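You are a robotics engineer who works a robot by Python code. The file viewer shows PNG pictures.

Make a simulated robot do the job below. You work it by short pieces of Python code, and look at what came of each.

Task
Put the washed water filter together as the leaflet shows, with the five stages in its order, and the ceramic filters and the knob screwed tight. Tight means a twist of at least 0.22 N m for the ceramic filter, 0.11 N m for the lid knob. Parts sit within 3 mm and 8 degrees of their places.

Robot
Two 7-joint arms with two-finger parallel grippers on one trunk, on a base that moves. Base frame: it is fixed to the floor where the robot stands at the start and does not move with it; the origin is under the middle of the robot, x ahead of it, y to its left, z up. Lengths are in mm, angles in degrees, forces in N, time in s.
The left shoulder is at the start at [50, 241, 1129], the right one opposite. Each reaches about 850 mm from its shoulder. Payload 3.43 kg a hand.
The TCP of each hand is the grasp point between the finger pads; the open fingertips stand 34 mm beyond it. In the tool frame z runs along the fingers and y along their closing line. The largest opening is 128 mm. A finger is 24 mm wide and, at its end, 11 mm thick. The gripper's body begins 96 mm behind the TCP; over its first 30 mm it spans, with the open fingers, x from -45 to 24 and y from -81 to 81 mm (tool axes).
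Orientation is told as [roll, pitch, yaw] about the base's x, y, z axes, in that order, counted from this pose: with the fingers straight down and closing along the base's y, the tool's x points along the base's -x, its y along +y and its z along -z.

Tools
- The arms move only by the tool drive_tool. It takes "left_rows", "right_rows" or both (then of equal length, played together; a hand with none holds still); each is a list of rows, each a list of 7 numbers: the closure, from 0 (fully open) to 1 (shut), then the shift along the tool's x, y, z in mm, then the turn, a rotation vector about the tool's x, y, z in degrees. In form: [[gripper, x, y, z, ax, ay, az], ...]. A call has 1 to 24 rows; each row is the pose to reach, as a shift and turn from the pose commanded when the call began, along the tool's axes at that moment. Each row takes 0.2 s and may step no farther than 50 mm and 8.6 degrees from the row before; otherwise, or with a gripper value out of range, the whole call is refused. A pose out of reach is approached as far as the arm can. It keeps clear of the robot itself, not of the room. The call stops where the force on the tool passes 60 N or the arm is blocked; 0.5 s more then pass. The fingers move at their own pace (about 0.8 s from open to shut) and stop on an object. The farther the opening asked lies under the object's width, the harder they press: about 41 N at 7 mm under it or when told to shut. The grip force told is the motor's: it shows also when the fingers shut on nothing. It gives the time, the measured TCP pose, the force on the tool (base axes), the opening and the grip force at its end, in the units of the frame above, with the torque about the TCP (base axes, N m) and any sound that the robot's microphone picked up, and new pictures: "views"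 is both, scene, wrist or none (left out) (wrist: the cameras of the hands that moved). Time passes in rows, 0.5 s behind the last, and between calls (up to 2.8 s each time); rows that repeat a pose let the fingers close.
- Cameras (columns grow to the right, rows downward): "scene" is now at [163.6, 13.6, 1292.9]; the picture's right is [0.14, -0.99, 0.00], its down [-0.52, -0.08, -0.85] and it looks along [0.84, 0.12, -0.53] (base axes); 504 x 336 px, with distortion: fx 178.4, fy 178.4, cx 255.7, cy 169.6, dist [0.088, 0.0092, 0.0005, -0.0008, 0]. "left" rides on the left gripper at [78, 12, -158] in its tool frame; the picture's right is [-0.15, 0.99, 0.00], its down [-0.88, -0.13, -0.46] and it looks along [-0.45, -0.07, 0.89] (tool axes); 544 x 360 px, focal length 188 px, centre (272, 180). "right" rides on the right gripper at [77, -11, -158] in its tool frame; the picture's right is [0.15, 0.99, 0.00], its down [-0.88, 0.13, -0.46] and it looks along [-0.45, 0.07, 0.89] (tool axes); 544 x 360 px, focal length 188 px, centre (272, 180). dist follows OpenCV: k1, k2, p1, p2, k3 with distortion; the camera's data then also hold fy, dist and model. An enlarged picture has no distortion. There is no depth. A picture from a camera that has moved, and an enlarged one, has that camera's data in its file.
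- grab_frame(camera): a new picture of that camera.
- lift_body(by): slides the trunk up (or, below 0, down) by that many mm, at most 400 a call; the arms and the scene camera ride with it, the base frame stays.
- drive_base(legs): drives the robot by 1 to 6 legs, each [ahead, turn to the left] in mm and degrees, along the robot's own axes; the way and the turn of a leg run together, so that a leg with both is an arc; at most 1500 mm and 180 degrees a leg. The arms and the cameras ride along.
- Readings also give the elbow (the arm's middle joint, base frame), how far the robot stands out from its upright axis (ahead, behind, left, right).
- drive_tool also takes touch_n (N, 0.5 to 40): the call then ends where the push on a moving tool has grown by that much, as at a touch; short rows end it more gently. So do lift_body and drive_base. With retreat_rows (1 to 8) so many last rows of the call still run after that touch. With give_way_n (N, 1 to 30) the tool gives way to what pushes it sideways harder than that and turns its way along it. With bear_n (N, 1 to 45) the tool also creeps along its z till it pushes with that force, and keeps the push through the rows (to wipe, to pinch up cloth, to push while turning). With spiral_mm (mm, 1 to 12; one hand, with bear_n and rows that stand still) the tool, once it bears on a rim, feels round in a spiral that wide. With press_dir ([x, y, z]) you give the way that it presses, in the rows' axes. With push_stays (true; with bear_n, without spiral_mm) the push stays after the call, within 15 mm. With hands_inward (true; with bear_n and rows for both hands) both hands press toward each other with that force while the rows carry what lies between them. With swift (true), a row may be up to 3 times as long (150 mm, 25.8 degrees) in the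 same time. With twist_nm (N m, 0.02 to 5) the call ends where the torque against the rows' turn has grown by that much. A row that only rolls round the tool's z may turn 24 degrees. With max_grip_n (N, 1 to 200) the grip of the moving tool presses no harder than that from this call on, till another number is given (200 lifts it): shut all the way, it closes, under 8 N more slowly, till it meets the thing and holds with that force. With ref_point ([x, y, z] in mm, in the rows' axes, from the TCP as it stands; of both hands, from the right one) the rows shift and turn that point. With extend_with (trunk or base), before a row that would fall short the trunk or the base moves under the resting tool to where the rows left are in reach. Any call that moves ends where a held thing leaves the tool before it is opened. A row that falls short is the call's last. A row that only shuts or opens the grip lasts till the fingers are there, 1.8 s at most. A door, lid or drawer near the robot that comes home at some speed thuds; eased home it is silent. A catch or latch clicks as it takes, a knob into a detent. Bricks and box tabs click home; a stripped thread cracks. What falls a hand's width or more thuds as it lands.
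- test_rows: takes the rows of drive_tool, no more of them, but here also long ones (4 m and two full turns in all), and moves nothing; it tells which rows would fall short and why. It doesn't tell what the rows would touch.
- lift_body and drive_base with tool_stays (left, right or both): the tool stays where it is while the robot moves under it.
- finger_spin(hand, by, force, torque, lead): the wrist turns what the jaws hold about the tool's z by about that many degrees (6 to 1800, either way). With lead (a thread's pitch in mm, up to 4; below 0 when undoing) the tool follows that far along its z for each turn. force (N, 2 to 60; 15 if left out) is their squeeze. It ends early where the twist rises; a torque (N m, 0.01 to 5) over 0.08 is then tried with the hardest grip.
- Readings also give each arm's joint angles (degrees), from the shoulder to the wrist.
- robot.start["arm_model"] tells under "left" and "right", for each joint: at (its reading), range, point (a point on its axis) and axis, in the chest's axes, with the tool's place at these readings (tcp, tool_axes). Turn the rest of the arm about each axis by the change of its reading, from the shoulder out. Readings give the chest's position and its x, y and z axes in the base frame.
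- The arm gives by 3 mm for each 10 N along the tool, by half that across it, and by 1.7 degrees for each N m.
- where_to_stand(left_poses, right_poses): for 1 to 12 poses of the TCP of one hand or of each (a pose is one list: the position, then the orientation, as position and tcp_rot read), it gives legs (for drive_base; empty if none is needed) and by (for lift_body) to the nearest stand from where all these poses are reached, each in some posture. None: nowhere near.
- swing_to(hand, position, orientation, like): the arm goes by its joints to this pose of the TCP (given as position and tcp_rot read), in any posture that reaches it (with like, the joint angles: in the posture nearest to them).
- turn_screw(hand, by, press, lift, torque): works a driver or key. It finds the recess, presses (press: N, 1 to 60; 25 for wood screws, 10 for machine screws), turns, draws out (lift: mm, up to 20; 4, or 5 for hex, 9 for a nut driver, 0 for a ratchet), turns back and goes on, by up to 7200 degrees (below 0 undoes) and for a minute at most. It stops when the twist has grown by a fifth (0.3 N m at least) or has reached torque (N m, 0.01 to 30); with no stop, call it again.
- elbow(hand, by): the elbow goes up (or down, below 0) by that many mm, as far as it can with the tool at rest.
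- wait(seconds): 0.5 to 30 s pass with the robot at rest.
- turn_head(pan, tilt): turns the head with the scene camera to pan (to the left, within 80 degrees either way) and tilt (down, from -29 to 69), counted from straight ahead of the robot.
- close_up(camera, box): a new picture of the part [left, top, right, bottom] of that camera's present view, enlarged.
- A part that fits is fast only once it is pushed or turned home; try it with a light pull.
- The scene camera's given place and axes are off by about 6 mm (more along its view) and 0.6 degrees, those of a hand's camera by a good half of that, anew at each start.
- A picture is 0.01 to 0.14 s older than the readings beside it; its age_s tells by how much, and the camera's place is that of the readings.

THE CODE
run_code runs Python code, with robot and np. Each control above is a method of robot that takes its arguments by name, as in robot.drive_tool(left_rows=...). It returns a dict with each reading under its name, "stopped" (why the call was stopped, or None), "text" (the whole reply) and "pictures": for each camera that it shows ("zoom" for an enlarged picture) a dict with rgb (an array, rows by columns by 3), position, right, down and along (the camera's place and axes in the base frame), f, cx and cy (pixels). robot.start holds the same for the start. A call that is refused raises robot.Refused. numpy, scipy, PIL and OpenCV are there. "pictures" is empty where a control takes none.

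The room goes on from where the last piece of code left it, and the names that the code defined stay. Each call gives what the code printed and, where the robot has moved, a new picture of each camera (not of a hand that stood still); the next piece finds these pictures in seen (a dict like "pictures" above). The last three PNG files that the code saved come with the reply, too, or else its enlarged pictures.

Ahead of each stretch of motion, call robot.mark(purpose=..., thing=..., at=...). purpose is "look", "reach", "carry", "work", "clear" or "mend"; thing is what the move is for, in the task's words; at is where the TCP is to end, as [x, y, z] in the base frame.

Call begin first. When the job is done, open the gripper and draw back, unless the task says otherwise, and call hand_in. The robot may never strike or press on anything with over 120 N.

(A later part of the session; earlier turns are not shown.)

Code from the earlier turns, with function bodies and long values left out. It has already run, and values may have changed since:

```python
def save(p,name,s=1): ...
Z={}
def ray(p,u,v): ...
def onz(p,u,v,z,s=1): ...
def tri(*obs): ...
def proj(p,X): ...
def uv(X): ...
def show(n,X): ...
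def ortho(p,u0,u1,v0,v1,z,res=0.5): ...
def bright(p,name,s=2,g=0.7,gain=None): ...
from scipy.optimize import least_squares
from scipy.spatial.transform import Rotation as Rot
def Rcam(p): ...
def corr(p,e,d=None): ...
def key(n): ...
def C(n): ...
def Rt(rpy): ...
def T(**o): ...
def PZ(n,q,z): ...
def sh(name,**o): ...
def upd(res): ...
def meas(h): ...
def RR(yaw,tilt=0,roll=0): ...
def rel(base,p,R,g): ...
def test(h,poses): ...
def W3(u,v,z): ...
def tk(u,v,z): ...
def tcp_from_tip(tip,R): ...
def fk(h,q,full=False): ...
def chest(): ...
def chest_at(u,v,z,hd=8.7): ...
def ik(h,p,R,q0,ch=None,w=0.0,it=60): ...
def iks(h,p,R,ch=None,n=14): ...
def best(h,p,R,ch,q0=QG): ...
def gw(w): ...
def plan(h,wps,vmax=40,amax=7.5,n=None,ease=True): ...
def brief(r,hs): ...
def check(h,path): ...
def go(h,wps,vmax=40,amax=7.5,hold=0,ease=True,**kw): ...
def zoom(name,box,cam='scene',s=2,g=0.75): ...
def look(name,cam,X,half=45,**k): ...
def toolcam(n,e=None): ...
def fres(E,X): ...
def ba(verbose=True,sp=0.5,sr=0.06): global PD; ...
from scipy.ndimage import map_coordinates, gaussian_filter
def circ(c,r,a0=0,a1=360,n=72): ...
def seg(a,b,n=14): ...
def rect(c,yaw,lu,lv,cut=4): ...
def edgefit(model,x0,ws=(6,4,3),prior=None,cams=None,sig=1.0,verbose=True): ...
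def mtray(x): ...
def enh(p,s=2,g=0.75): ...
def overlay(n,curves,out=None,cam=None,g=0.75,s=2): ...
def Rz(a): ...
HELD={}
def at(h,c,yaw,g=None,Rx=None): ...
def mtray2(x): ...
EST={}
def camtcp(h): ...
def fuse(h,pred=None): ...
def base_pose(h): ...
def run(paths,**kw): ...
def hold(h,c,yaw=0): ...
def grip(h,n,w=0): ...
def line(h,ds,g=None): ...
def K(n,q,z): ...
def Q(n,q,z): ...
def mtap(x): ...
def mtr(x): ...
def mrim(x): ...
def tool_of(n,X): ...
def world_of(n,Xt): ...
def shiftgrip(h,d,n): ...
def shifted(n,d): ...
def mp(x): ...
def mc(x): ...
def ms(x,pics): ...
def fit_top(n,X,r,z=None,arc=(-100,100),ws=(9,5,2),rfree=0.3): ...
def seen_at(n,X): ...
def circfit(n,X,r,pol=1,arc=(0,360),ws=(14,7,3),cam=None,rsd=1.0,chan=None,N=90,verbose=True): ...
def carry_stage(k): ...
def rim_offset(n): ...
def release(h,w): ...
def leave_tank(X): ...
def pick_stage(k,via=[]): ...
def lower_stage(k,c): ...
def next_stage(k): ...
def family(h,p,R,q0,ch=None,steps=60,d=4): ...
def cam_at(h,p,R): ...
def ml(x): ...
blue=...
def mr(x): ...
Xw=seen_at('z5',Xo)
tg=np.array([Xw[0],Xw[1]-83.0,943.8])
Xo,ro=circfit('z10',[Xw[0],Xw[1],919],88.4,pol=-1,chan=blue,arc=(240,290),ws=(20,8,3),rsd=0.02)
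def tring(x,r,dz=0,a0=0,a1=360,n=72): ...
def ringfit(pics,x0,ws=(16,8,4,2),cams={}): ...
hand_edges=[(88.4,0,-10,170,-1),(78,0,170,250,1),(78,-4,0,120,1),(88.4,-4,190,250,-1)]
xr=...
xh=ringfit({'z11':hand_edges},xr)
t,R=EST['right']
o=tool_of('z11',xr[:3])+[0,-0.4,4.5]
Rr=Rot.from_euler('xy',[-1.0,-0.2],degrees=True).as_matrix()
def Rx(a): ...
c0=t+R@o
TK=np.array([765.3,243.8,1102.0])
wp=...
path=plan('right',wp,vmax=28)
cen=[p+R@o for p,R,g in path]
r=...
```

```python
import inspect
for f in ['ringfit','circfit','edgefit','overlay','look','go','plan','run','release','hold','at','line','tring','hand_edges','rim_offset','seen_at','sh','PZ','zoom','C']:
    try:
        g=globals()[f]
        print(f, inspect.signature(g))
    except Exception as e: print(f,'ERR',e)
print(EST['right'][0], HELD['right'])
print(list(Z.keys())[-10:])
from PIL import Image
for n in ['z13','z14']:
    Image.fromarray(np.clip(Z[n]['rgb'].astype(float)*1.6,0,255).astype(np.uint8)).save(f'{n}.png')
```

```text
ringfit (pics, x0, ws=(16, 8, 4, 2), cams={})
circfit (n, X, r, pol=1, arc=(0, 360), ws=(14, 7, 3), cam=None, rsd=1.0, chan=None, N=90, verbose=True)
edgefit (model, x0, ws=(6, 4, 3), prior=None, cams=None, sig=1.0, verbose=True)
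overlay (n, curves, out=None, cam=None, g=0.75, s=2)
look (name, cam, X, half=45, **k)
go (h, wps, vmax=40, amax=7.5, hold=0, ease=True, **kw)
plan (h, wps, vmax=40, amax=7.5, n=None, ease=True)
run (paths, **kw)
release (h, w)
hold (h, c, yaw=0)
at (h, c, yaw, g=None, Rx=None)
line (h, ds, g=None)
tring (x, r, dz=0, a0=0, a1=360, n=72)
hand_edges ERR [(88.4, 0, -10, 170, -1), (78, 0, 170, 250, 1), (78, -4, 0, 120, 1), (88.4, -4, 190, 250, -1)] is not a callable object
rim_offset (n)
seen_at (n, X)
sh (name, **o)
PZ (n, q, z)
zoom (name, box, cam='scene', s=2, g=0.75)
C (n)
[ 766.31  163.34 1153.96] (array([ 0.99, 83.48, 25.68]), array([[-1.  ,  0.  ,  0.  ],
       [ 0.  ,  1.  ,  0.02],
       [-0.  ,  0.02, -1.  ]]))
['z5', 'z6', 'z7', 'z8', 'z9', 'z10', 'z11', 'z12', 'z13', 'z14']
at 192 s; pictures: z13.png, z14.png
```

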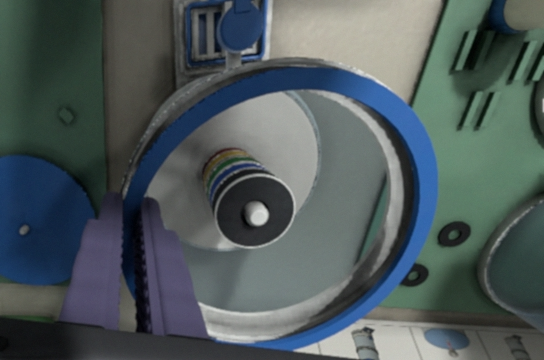

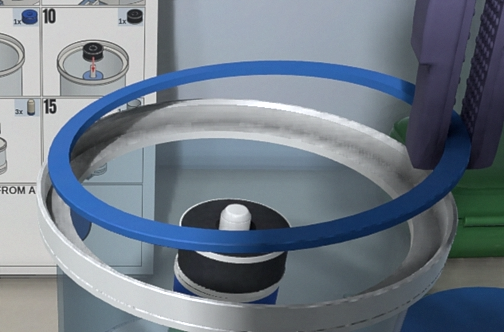

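```python
import dis
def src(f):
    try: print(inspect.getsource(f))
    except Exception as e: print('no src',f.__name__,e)
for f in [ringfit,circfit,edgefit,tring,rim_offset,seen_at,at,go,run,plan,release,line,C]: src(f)
print(hand_edges)
```

```text
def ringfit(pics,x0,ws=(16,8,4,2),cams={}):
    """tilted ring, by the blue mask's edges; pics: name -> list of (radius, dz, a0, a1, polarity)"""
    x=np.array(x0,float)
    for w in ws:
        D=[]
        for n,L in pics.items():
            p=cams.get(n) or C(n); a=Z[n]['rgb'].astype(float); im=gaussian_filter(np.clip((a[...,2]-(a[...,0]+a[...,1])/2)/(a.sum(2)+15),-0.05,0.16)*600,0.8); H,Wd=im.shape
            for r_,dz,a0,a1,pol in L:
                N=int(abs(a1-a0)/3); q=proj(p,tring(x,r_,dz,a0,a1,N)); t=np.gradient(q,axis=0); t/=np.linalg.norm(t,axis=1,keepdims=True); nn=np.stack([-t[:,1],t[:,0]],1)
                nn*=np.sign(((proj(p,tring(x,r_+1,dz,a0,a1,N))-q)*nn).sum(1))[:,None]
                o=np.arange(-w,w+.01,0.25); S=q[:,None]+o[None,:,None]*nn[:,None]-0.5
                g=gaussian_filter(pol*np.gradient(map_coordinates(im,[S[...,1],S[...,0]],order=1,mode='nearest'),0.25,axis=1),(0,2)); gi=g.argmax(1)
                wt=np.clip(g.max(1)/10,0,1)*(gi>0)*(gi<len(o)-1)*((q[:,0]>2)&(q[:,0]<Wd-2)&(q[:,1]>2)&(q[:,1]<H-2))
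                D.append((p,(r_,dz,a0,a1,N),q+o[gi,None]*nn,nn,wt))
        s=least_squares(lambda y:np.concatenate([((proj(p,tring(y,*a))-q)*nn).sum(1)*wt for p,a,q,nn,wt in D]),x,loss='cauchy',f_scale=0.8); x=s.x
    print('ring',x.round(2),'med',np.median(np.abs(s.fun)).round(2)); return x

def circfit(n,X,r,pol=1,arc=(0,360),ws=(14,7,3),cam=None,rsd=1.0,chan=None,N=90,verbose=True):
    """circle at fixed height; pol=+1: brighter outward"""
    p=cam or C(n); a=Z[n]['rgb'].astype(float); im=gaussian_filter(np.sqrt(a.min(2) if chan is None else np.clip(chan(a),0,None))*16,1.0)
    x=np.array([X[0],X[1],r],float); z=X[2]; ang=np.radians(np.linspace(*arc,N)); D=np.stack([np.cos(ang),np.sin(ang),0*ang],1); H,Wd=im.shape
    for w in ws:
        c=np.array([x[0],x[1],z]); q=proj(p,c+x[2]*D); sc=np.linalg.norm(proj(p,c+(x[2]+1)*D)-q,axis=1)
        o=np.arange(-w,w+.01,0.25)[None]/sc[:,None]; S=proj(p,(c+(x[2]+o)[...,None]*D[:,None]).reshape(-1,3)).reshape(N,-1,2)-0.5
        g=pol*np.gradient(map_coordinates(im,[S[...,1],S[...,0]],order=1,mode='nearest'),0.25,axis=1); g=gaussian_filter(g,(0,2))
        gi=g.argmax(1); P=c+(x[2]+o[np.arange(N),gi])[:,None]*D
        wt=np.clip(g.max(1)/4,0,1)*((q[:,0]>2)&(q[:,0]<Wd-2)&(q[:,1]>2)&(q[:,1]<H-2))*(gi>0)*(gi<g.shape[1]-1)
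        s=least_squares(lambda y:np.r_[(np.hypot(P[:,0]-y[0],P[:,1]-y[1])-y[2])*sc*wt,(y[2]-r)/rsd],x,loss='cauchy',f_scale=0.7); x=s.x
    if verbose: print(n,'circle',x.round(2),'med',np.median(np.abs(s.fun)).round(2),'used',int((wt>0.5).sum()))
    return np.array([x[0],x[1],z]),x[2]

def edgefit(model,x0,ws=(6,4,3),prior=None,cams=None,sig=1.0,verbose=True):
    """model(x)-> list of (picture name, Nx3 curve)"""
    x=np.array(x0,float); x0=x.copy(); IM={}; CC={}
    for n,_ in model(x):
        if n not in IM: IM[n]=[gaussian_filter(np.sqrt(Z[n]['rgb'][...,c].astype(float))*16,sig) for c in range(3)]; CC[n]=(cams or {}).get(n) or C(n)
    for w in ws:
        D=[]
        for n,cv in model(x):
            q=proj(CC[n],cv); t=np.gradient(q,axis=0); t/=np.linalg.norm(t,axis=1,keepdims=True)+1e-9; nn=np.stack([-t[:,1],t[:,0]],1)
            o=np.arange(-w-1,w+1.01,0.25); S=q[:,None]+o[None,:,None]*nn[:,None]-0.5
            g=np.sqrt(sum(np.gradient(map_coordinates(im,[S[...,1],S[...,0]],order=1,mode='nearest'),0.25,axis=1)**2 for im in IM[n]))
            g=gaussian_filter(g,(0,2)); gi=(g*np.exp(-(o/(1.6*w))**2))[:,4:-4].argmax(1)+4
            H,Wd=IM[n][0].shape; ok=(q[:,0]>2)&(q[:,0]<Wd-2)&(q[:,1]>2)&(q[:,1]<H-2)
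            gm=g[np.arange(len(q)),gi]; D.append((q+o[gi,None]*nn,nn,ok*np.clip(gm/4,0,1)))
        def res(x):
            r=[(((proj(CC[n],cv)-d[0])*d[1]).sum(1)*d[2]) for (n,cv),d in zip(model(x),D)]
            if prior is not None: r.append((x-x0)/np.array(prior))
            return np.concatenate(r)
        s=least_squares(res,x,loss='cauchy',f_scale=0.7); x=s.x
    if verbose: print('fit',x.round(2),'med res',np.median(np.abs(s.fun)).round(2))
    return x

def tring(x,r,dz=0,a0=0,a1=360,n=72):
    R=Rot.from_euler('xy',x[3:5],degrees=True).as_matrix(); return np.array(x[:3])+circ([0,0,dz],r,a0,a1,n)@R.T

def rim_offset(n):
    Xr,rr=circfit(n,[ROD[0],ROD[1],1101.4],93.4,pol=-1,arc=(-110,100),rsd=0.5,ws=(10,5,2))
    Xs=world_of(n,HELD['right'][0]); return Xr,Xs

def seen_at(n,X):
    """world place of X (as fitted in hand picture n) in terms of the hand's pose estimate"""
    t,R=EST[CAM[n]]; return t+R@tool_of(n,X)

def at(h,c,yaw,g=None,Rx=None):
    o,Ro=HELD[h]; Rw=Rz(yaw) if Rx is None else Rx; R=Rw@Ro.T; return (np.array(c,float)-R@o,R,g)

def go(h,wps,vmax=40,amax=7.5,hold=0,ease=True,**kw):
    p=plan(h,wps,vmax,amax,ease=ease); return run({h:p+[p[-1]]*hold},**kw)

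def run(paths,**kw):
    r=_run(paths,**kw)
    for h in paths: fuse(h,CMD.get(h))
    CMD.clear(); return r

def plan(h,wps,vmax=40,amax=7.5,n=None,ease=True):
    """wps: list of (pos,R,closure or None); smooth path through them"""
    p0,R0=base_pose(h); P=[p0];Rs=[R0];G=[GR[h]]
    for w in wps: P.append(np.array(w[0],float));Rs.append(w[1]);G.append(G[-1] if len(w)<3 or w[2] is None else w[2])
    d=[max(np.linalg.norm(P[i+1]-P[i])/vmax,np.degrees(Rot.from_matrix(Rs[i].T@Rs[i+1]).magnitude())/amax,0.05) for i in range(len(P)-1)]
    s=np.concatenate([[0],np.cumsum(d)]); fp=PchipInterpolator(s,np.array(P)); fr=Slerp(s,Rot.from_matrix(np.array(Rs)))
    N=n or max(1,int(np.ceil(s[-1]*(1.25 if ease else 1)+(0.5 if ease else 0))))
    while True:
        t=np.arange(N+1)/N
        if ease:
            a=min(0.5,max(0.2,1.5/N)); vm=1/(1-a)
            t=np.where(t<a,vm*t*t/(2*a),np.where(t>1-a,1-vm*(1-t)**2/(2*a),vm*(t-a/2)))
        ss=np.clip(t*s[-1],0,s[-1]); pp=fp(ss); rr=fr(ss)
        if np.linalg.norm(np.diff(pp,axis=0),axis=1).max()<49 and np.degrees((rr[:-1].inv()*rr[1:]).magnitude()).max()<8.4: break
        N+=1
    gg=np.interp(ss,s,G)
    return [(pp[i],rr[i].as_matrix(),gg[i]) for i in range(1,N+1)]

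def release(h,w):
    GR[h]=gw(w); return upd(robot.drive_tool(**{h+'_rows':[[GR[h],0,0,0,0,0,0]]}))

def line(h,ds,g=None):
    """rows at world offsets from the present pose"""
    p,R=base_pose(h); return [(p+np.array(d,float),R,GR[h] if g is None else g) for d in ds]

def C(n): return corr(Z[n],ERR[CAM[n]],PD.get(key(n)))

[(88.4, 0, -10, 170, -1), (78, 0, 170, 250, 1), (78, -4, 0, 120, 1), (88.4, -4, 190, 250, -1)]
at 192 s; pictures: none, as the robot has not moved
```

```python
p,R=EST['right']; o,Ro=HELD['right']; c=p+R@o; Rw=R@Ro
print('ring centre (bottom)',c,'rot',Rot.from_matrix(Rw).as_euler('xyz',degrees=True))
e=Rot.from_matrix(Rw).as_euler('xyz',degrees=True)
x0=[*(c+Rw[:,2]*4),e[0],e[1]]
x1=ringfit({'z13':hand_edges},x0)
Xr,rr=circfit('z13',[765.3,243.5,1101.4],93.4,pol=-1,arc=(120,270),rsd=0.5,ws=(8,5,2))
Xb,rb=circfit('z13',[765.3,243.5,1078],31,pol=1,arc=(0,360),rsd=5,ws=(6,4,2))
overlay('z13',[tring(x1,88.4),tring(x1,78),circ(Xr,rr),circ(Xb,rb),circ([765.3,243.5,1101.4],93.4)],'o1.png')
Xr2,rr2=circfit('z14',[765.3,243.5,1101.4],93.4,pol=-1,arc=(-100,100),rsd=0.5,ws=(8,5,2))
overlay('z14',[tring(x1,88.4),tring(x1,78),circ(Xr2,rr2)],'o2.png')
```

```text
ring centre (bottom) [ 765.44  243.79 1119.98] rot [-6.8   0.16 -0.11]
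ring [ 765.54  243.99 1123.12   -5.12   -0.38] med 0.23
z13 circle [757.11 240.03  86.97] med 0.0 used 26
z13 circle [763.45 240.49  26.97] med 0.06 used 49
z14 circle [766.1  243.42  93.26] med 0.02 used 45
at 192 s; pictures: o1.png, o2.png
```

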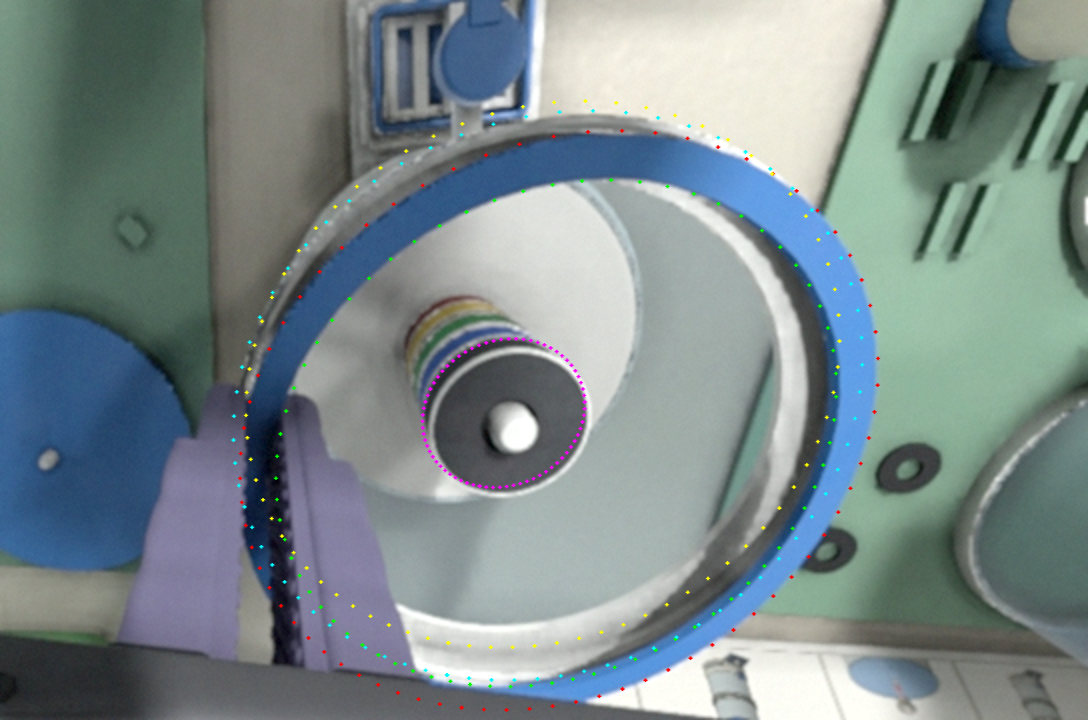

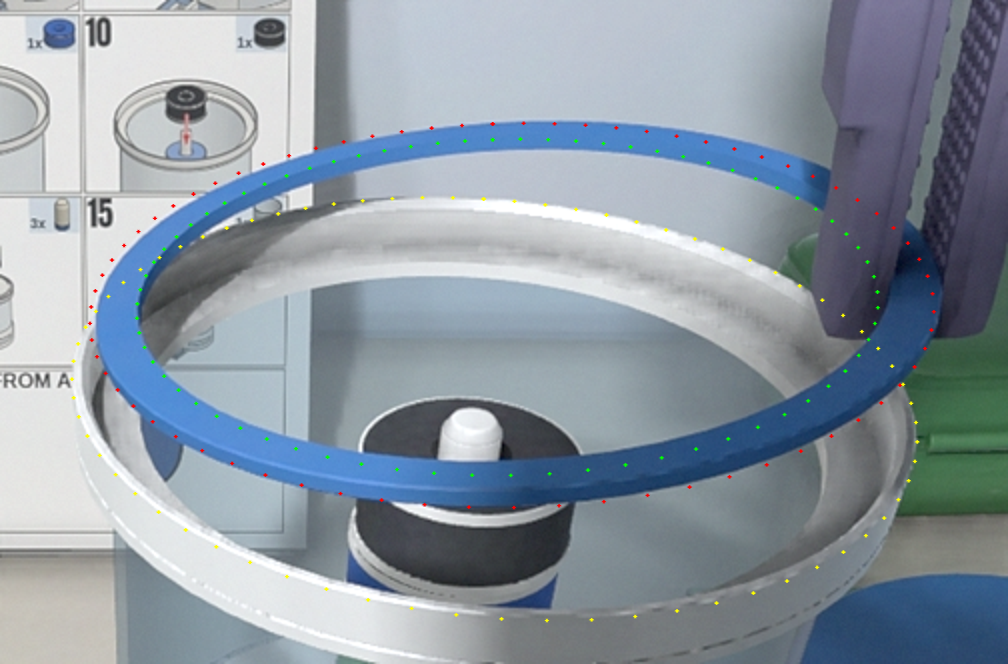

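```python
sc_edges=[(88.4,0,-40,130,-1),(78,0,140,250,1),(78,-4,-30,80,1),(88.4,-4,130,250,-1)]
x2=ringfit({'z14':sc_edges},x0,ws=(8,4,2))
x3=ringfit({'z14':sc_edges,'z13':hand_edges},x0,ws=(8,4,2))
Xr,rr=circfit('z13',[765.3,243.5,1101.4],93.4,pol=-1,arc=(165,262),rsd=0.1,ws=(3,2))
Xb,rb=circfit('z13',[766,243.5,1078],26.5,pol=-1,arc=(-100,130),rsd=2,ws=(4,2))
overlay('z13',[tring(x3,88.4),tring(x3,78),circ(Xr,rr),circ(Xb,rb)],'o1.png')
overlay('z14',[tring(x3,88.4),tring(x3,78),tring(x3,88.4,-4),circ(Xr2,rr2)],'o2.png')
```

```text
ring [ 767.18  243.2  1124.63   -6.64    0.58] med 0.38
ring [ 766.06  243.32 1125.1    -6.07    0.56] med 0.28
z13 circle [765.47 243.24  93.4 ] med 0.01 used 37
z13 circle [766.65 243.84  27.69] med 0.02 used 80
at 192 s; pictures: o1.png, o2.png
```

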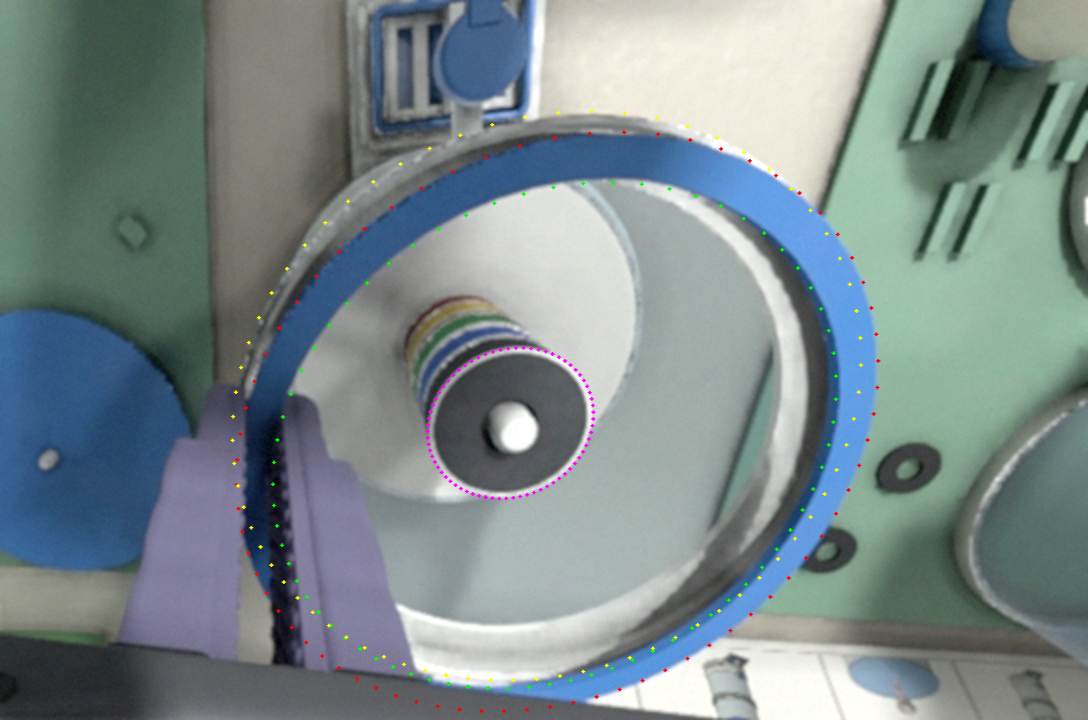

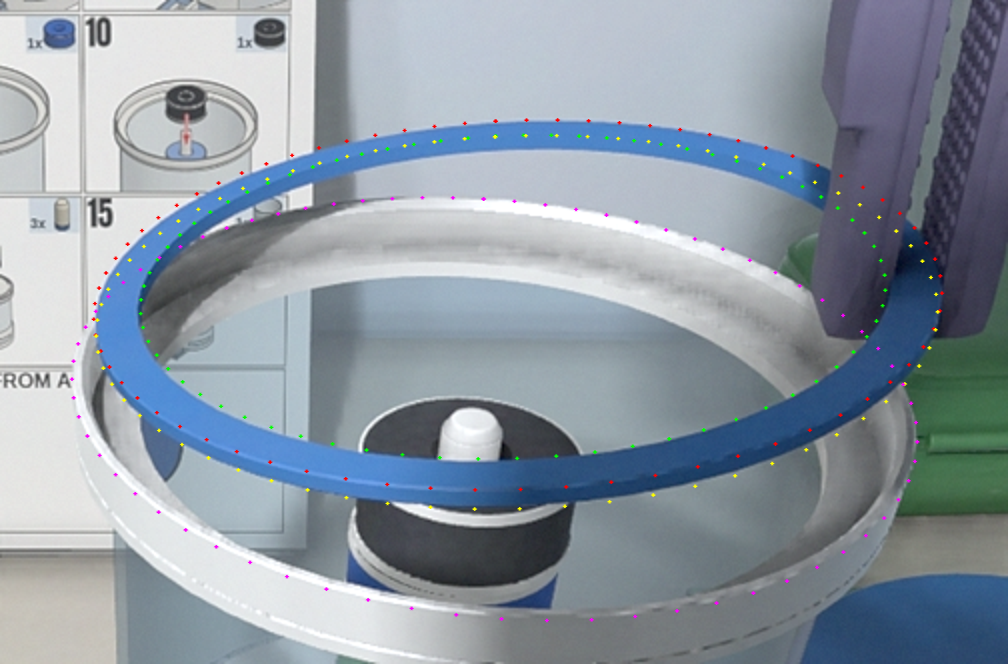

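```python
p,R=EST['right']
robot.mark(purpose='carry',thing='blue sealing ring',at=[float(p[0]),float(p[1]),float(p[2]-19)])
r=run({'right':line('right',[[0,0,-d] for d in (4,8,11,14,16,17.5,19)])},touch_n=2)
print(r['stopped'],EST['right'][0]); print(r['text'][:900])
look('z15','scene',[765.3,243.5,1105],half=112)
look('z16','right',[765.3,243.5,1105],half=112)
```

```text
right off by [0.3 1.9 0.7]
right pos [766.6, 165.2, 1135.7] uv [ 782.3   54.2 1135.7] rot [-5.7, 0.3, -0.1] F [0.2, 0.0, 1.0] T [0.01, -0.04, -0.02] w 8.1 gf 40.7 q [ 133.   23. -112.   77.  -54.  102. -122.]
t 194.5 stopped: stopped in row 7 (right hand): the force on the tool changed by as much as was asked; the commanded pose now lies on the row's line, as far along as the tool got ["right joints allow a turn about the tool's z of: [310.0, -50.0]", 'stops so far: 1', "stopped in row 7 (right hand): the force on the tool changed by as much as was asked; the commanded pose now lies on the row's line, as far along as the tool got"]
right est [ 766.5  164.4 1135.9] uv [ 782.1   53.4 1135.9] read-est [ 0.1  0.8 -0.2] cam-est [-0.1 -0.6  0.1]
stopped in row 7 (right hand): the force on the tool changed by as much as was asked; the commanded pose now lies on the row's line, as far along as the tool got [ 766.46  164.39 1135.87]
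clock: 194.5
left_position: [609.4, 603.3, 1088.7]
left_tcp_rot: [0.1, 0.0, 14.5]
left_contact_force: [-0.8, 0.0, -0.3]
left_torque: [0.0, 0.01, -0.02]
left_gripper_width: 44.0
left_finger_force: 0.0
left_joint angles: [121.6, 61.7, -91.5, 107.2, -66.9, 110.2, -125.1]
left_elbow: [384.1, 768.9, 1214.2]
right_position: [766.6, 165.2, 1135.7]
right_tcp_rot: [-5.7, 0.3, -0.1]
right_contact_force: [0.2, 0.0, 1.0]
right_torque: [0.01, -0.04, -0.02]
right_gripper_width: 8.1
right_finger_force: 40.7
right_joint angles: [133.0, 22.6, -111.7, 76.8, -54.2, 101.8, -122.4]
right_elbow: [598.8, -55.7, 1321.2]
right joints allow a turn about the tool's z of: [310.0, -50.0]
trunk travel left (down, up): [-299.0, 102.0]
robot x, y, heading: [279.9, 242.1, 9.1]
stands out: [525.0, 280.0, 568.0, 416.0]
chest position: [276.3, 241.8, 1127.5]
chest axes: [[0.9874, 0.1585, 0.0], [-0.1585, 0.9874, 0.0], [0.0,
at 195 s; pictures: scene, right, z15.png, z16.png
```

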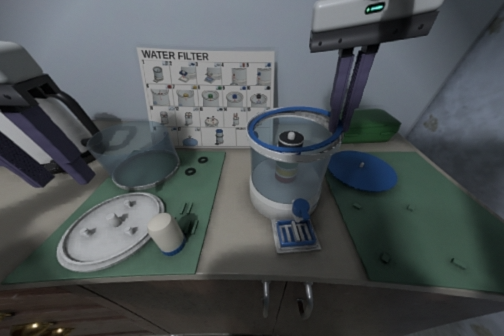

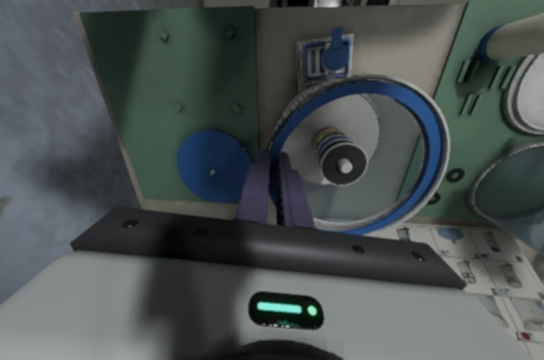

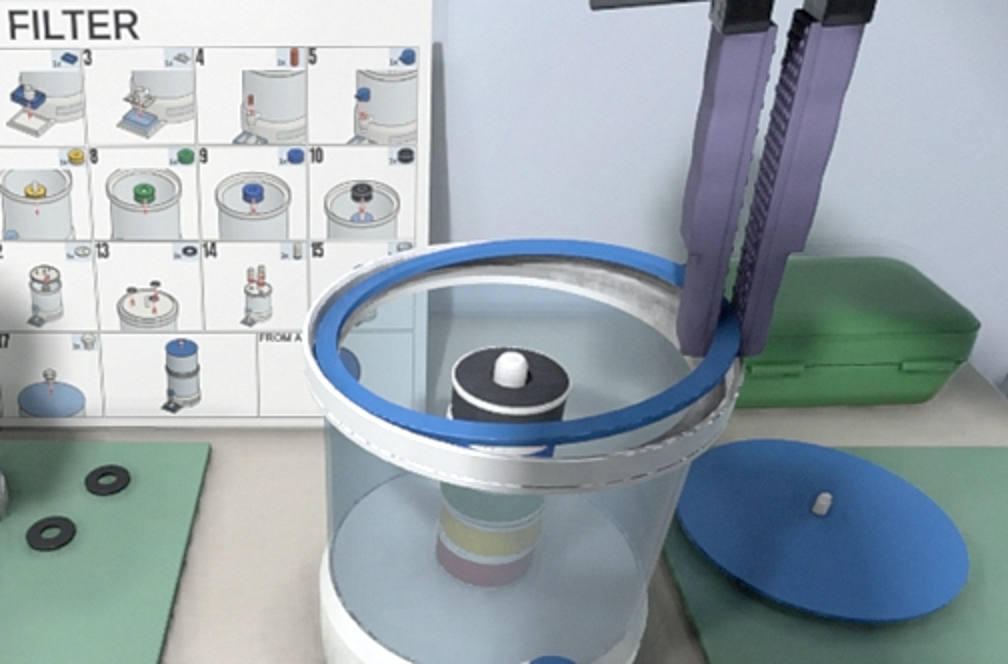

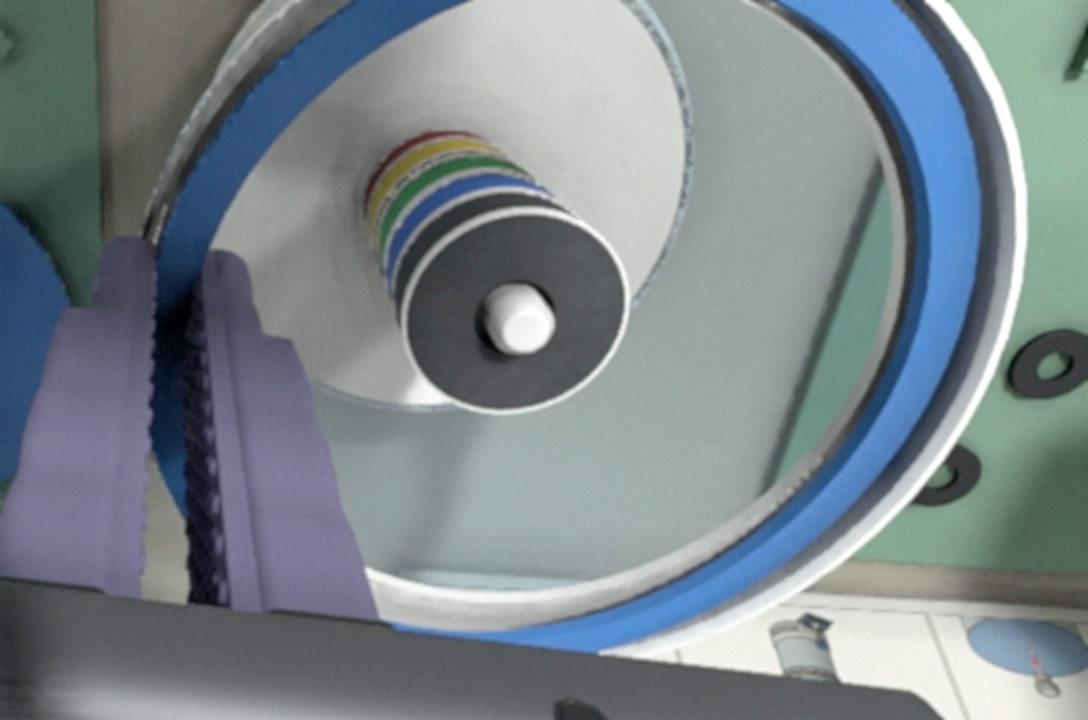

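```python
p,R=EST['right']
robot.mark(purpose='clear',thing='blue sealing ring',at=[float(p[0]-10),float(p[1]-110),float(p[2]+50)])
r=release('right',17)
look('z17','scene',[765.3,243.5,1105],half=112)
look('z18','right',[765.3,243.5,1105],half=112)
```

```text
at 195 s; pictures: scene, right, z17.png, z18.png
```

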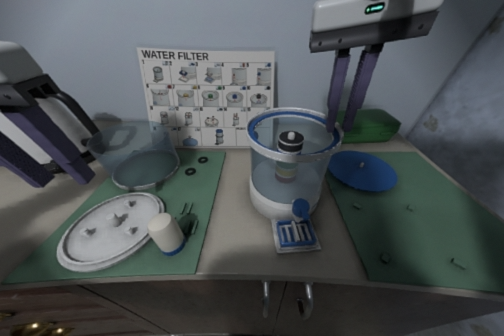

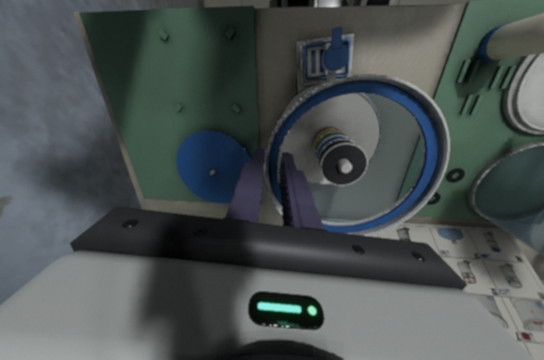

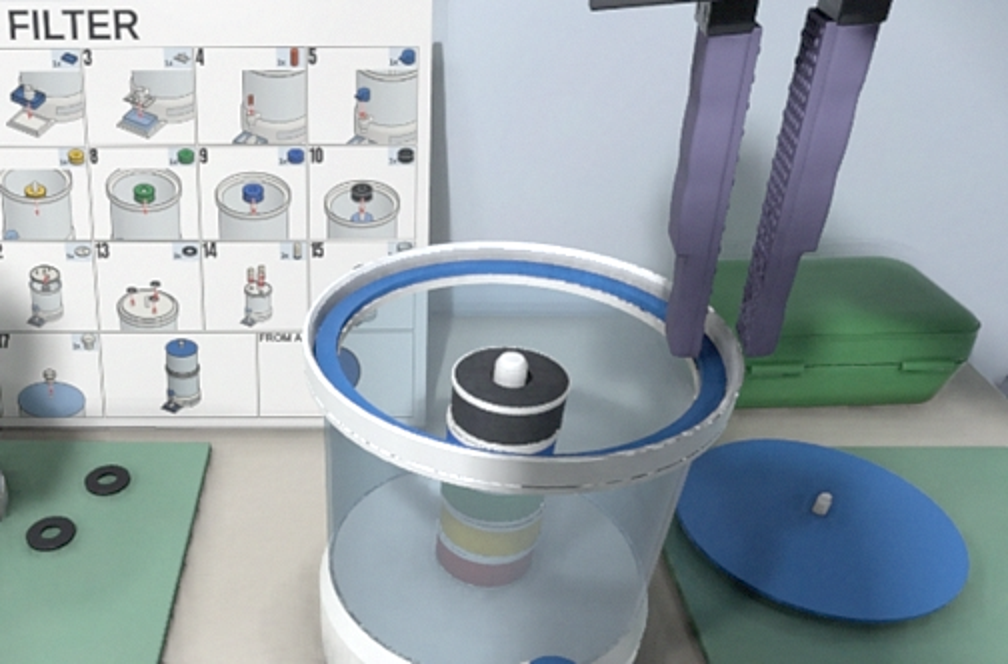

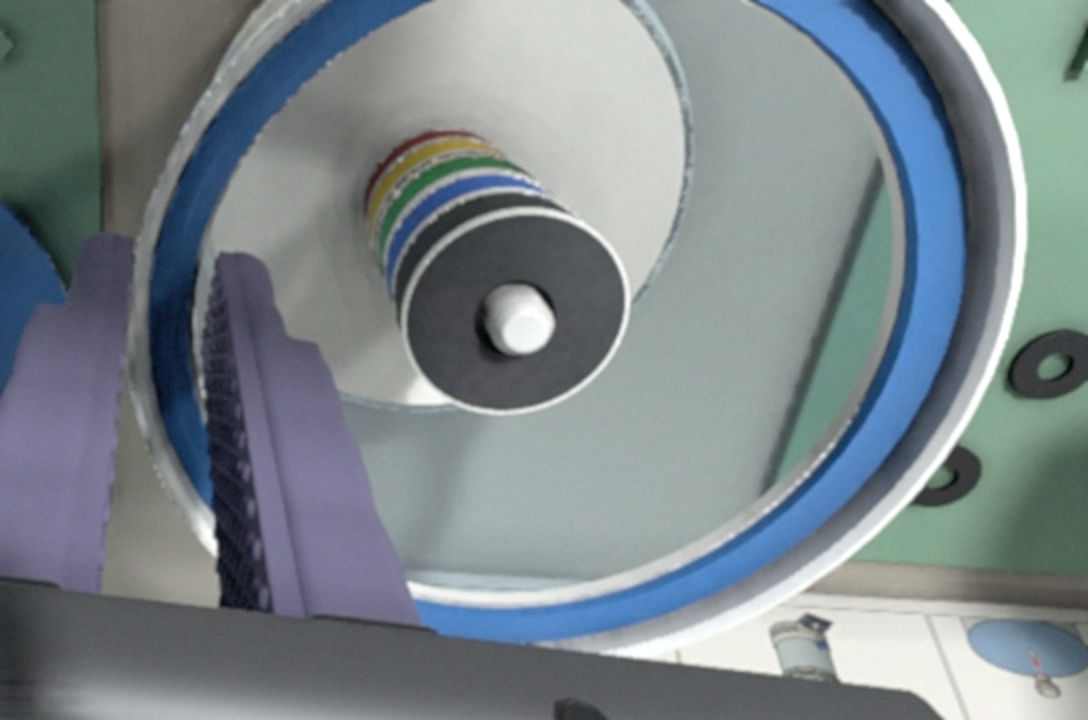

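```python
x=ringfit({'z17':[(88.4,0,-80,90,-1),(78,-4,-70,80,1)],'z18':[(88.4,0,-20,300,-1),(78,-4,0,150,1),(78,0,190,300,1)]},[765.5,243.5,1094.5,0,0],ws=(8,4,2))
zoom('l1',[144,104,204,130]); zoom('l2',[190,106,250,132]); zoom('l3',[230,106,290,146])
```

```text
ring [ 765.23  243.31 1095.43    0.45    0.31] med 0.12
at 195 s; pictures: l1.png, l2.png, l3.png
```

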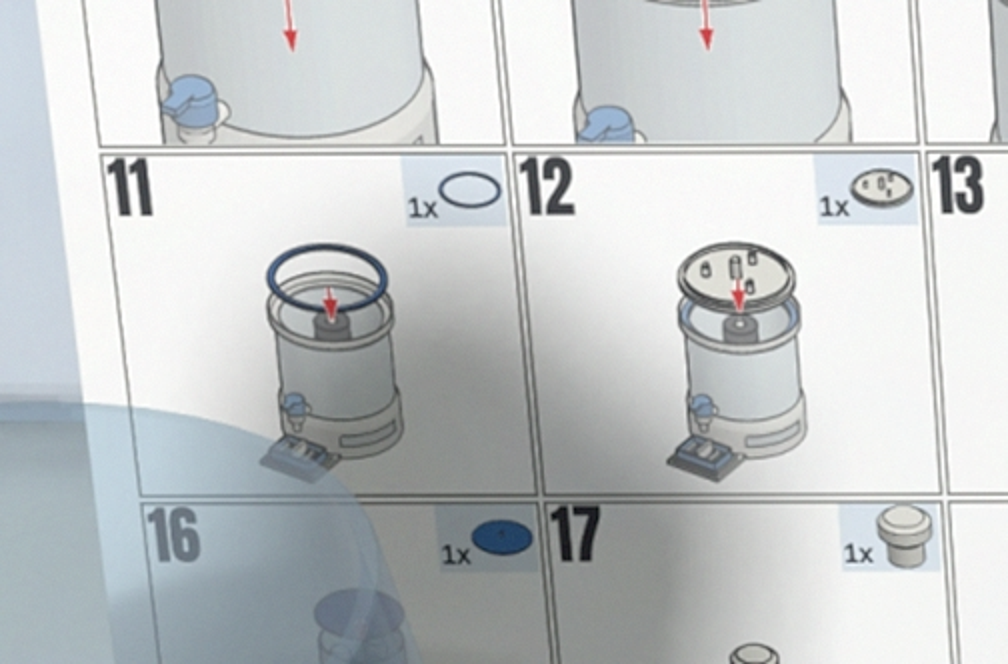

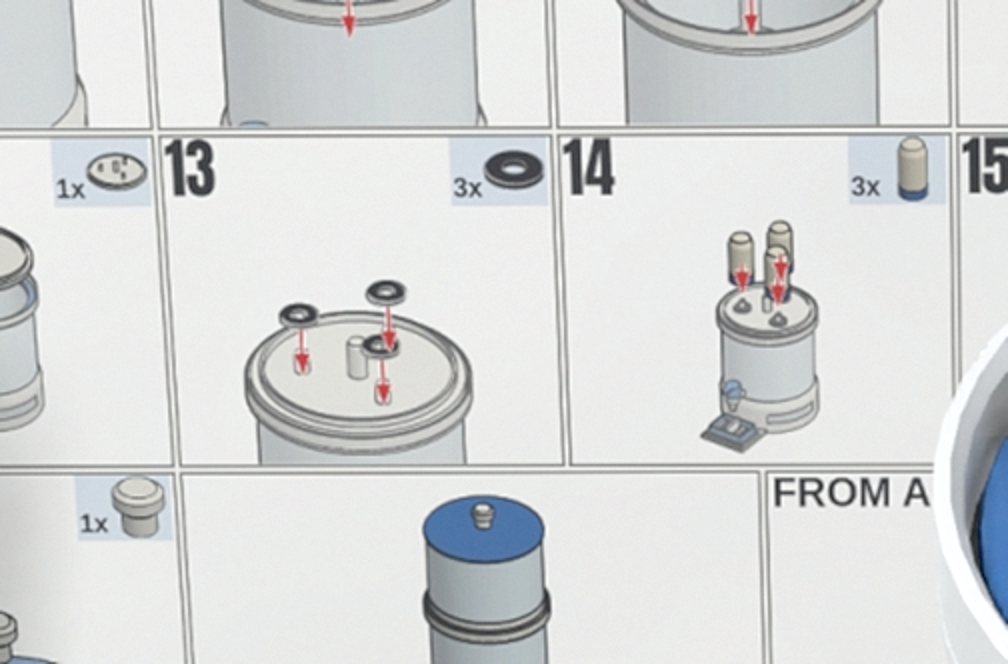

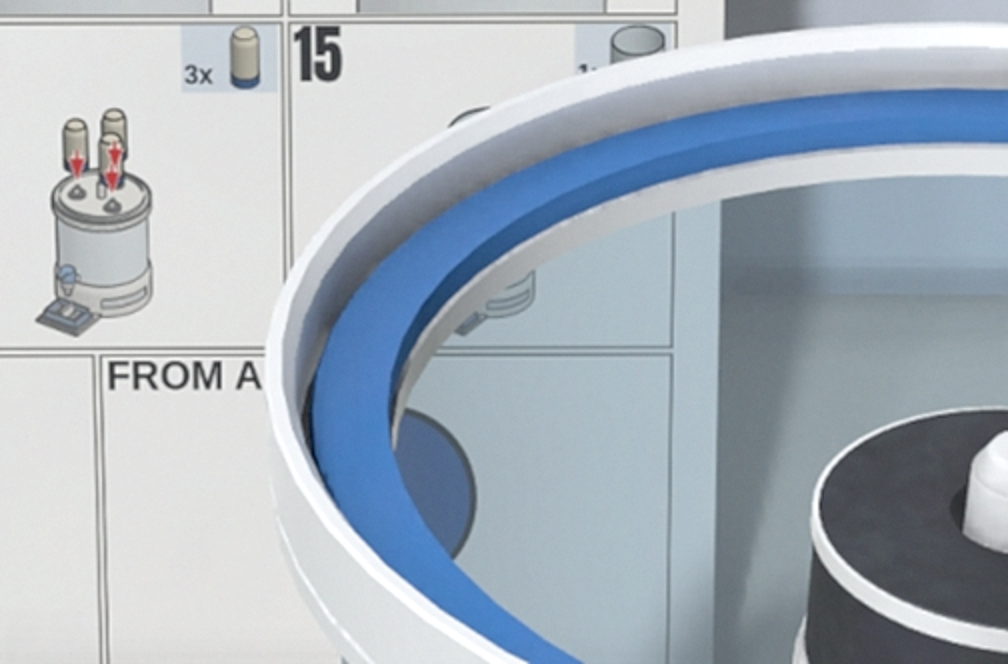

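```python
zoom('m1',[140,180,230,270]); zoom('m2',[50,180,180,280]); 
r=robot.grab_frame(camera='left'); Image.fromarray(np.clip(r['pictures']['left']['rgb']*1.5,0,255).astype(np.uint8)).resize((1088,720),Image.BICUBIC).save('lf.png')
print(list(Z.keys()))
```

```text
['leaf', 'leftmat', 'rightmat', 'l1', 'l2', 'l3', 'l4', 'm1', 'm2', 't1', 't2', 'all', 'hl', 'hr', 'hr2', 'a1', 'a2', 'a3', 'b1', 'b2', 'b3', 'c1', 'c2', 'd1', 'd2', 'd3', 'e1', 'e2', 'e3', 'f1', 'f2', 'f3', 'g1', 'g2', 'h1', 'h2', 'h3', 'i1', 'i2', 'i3', 'j1', 'j2', 'j3', 'k1', 'k2', 'k3', 'fr', 'fl', 'n1', 'n2', 'n3', 'n4', 'n5', 'n6', 'p1', 'p2', 'p3', 'p4', 'p5', 'p6', 'p7', 'p8', 'p9', 'p10', 'p11', 'p12', 'p13', 'p14', 'p15', 'p16', 'q1', 'q2', 'q3', 'q4', 'q5', 'q6', 'q7', 'q8', 'r0', 'r1', 'r2', 'r3', 'r4', 's1', 't3', 'u1', 'u2', 'u3', 'u4', 'v1', 'u5', 'v2', 'u6', 'v3', 'v4', 'v5', 'v6', 'v7', 'w0', 'w1', 'w2', 'w3', 'w4', 'w5', 'w6', 's_red', 'g_red', 'x1', 'x2', 'x3', 's_yellow', 'g_yellow', 'h_yellow', 's_green', 'g_green', 'h_green', 'x4', 's_blue', 'g_blue', 'h_blue', 'S0', 'S1', 'R0', 's_black', 'g_black', 'h_black', 'y1', 'y2', 'y3', 'z1', 'z2', 'z3', 'z4', 'z5', 'z6', 'z7', 'z8', 'z9', 'z10', 'z11', 'z12', 'z13', 'z14', 'z15', 'z16', 'z17', 'z18']
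at 195 s; pictures: m1.png, m2.png, lf.png
```

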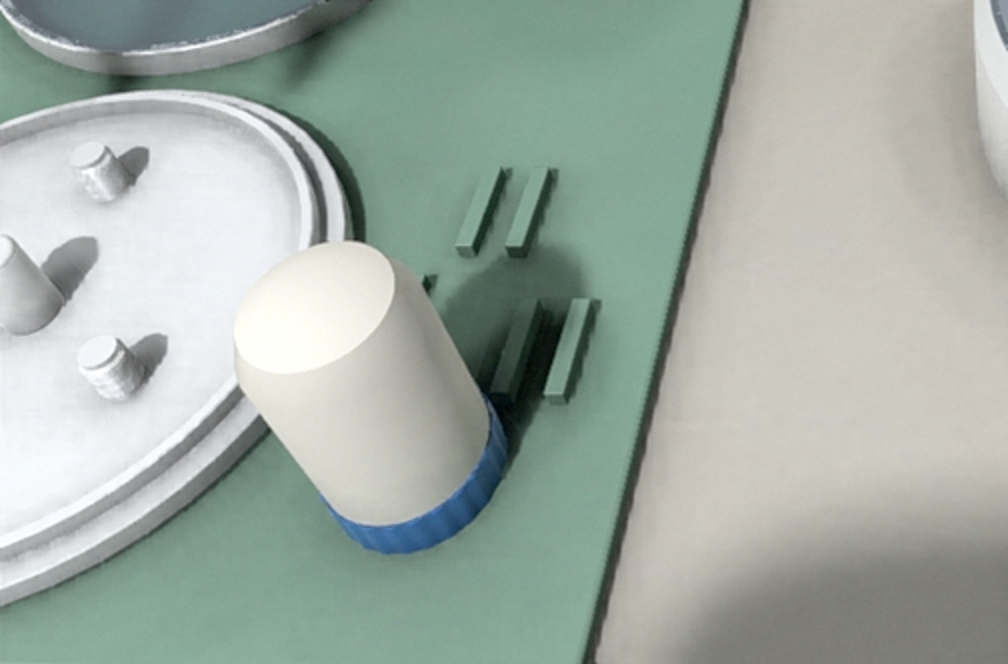

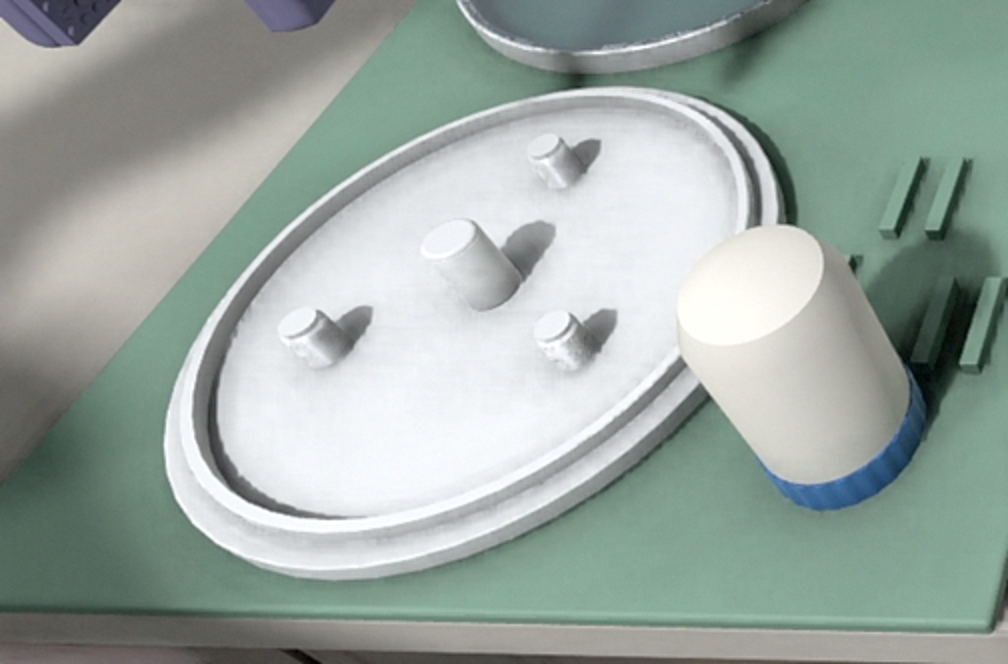

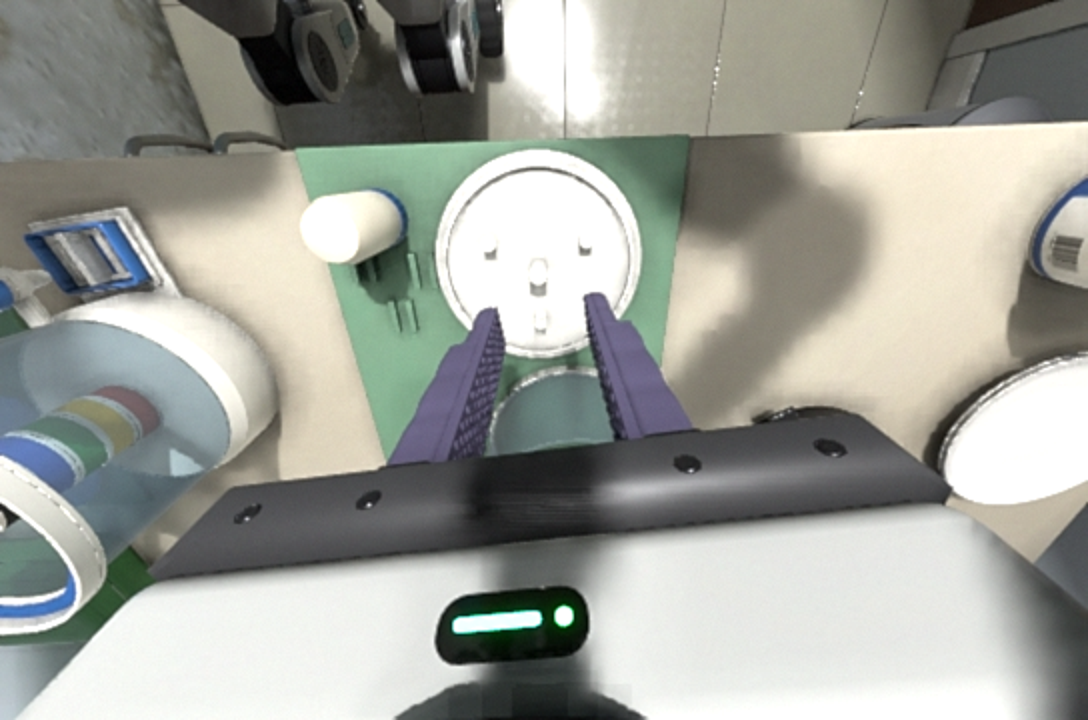

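```python
def show(n,g=0.75,s=2,out=None):
    a=Z[n]['rgb'].astype(float); a=(a/np.percentile(a,99.5)).clip(0,1)**g*255
    Image.fromarray(a.astype(np.uint8)).resize((a.shape[1]*s,a.shape[0]*s),Image.BICUBIC).save(out or f'show_{n}.png')
show('leftmat');show('rightmat');show('all')
```

```text
at 195 s; pictures: show_leftmat.png, show_rightmat.png, show_all.png
```

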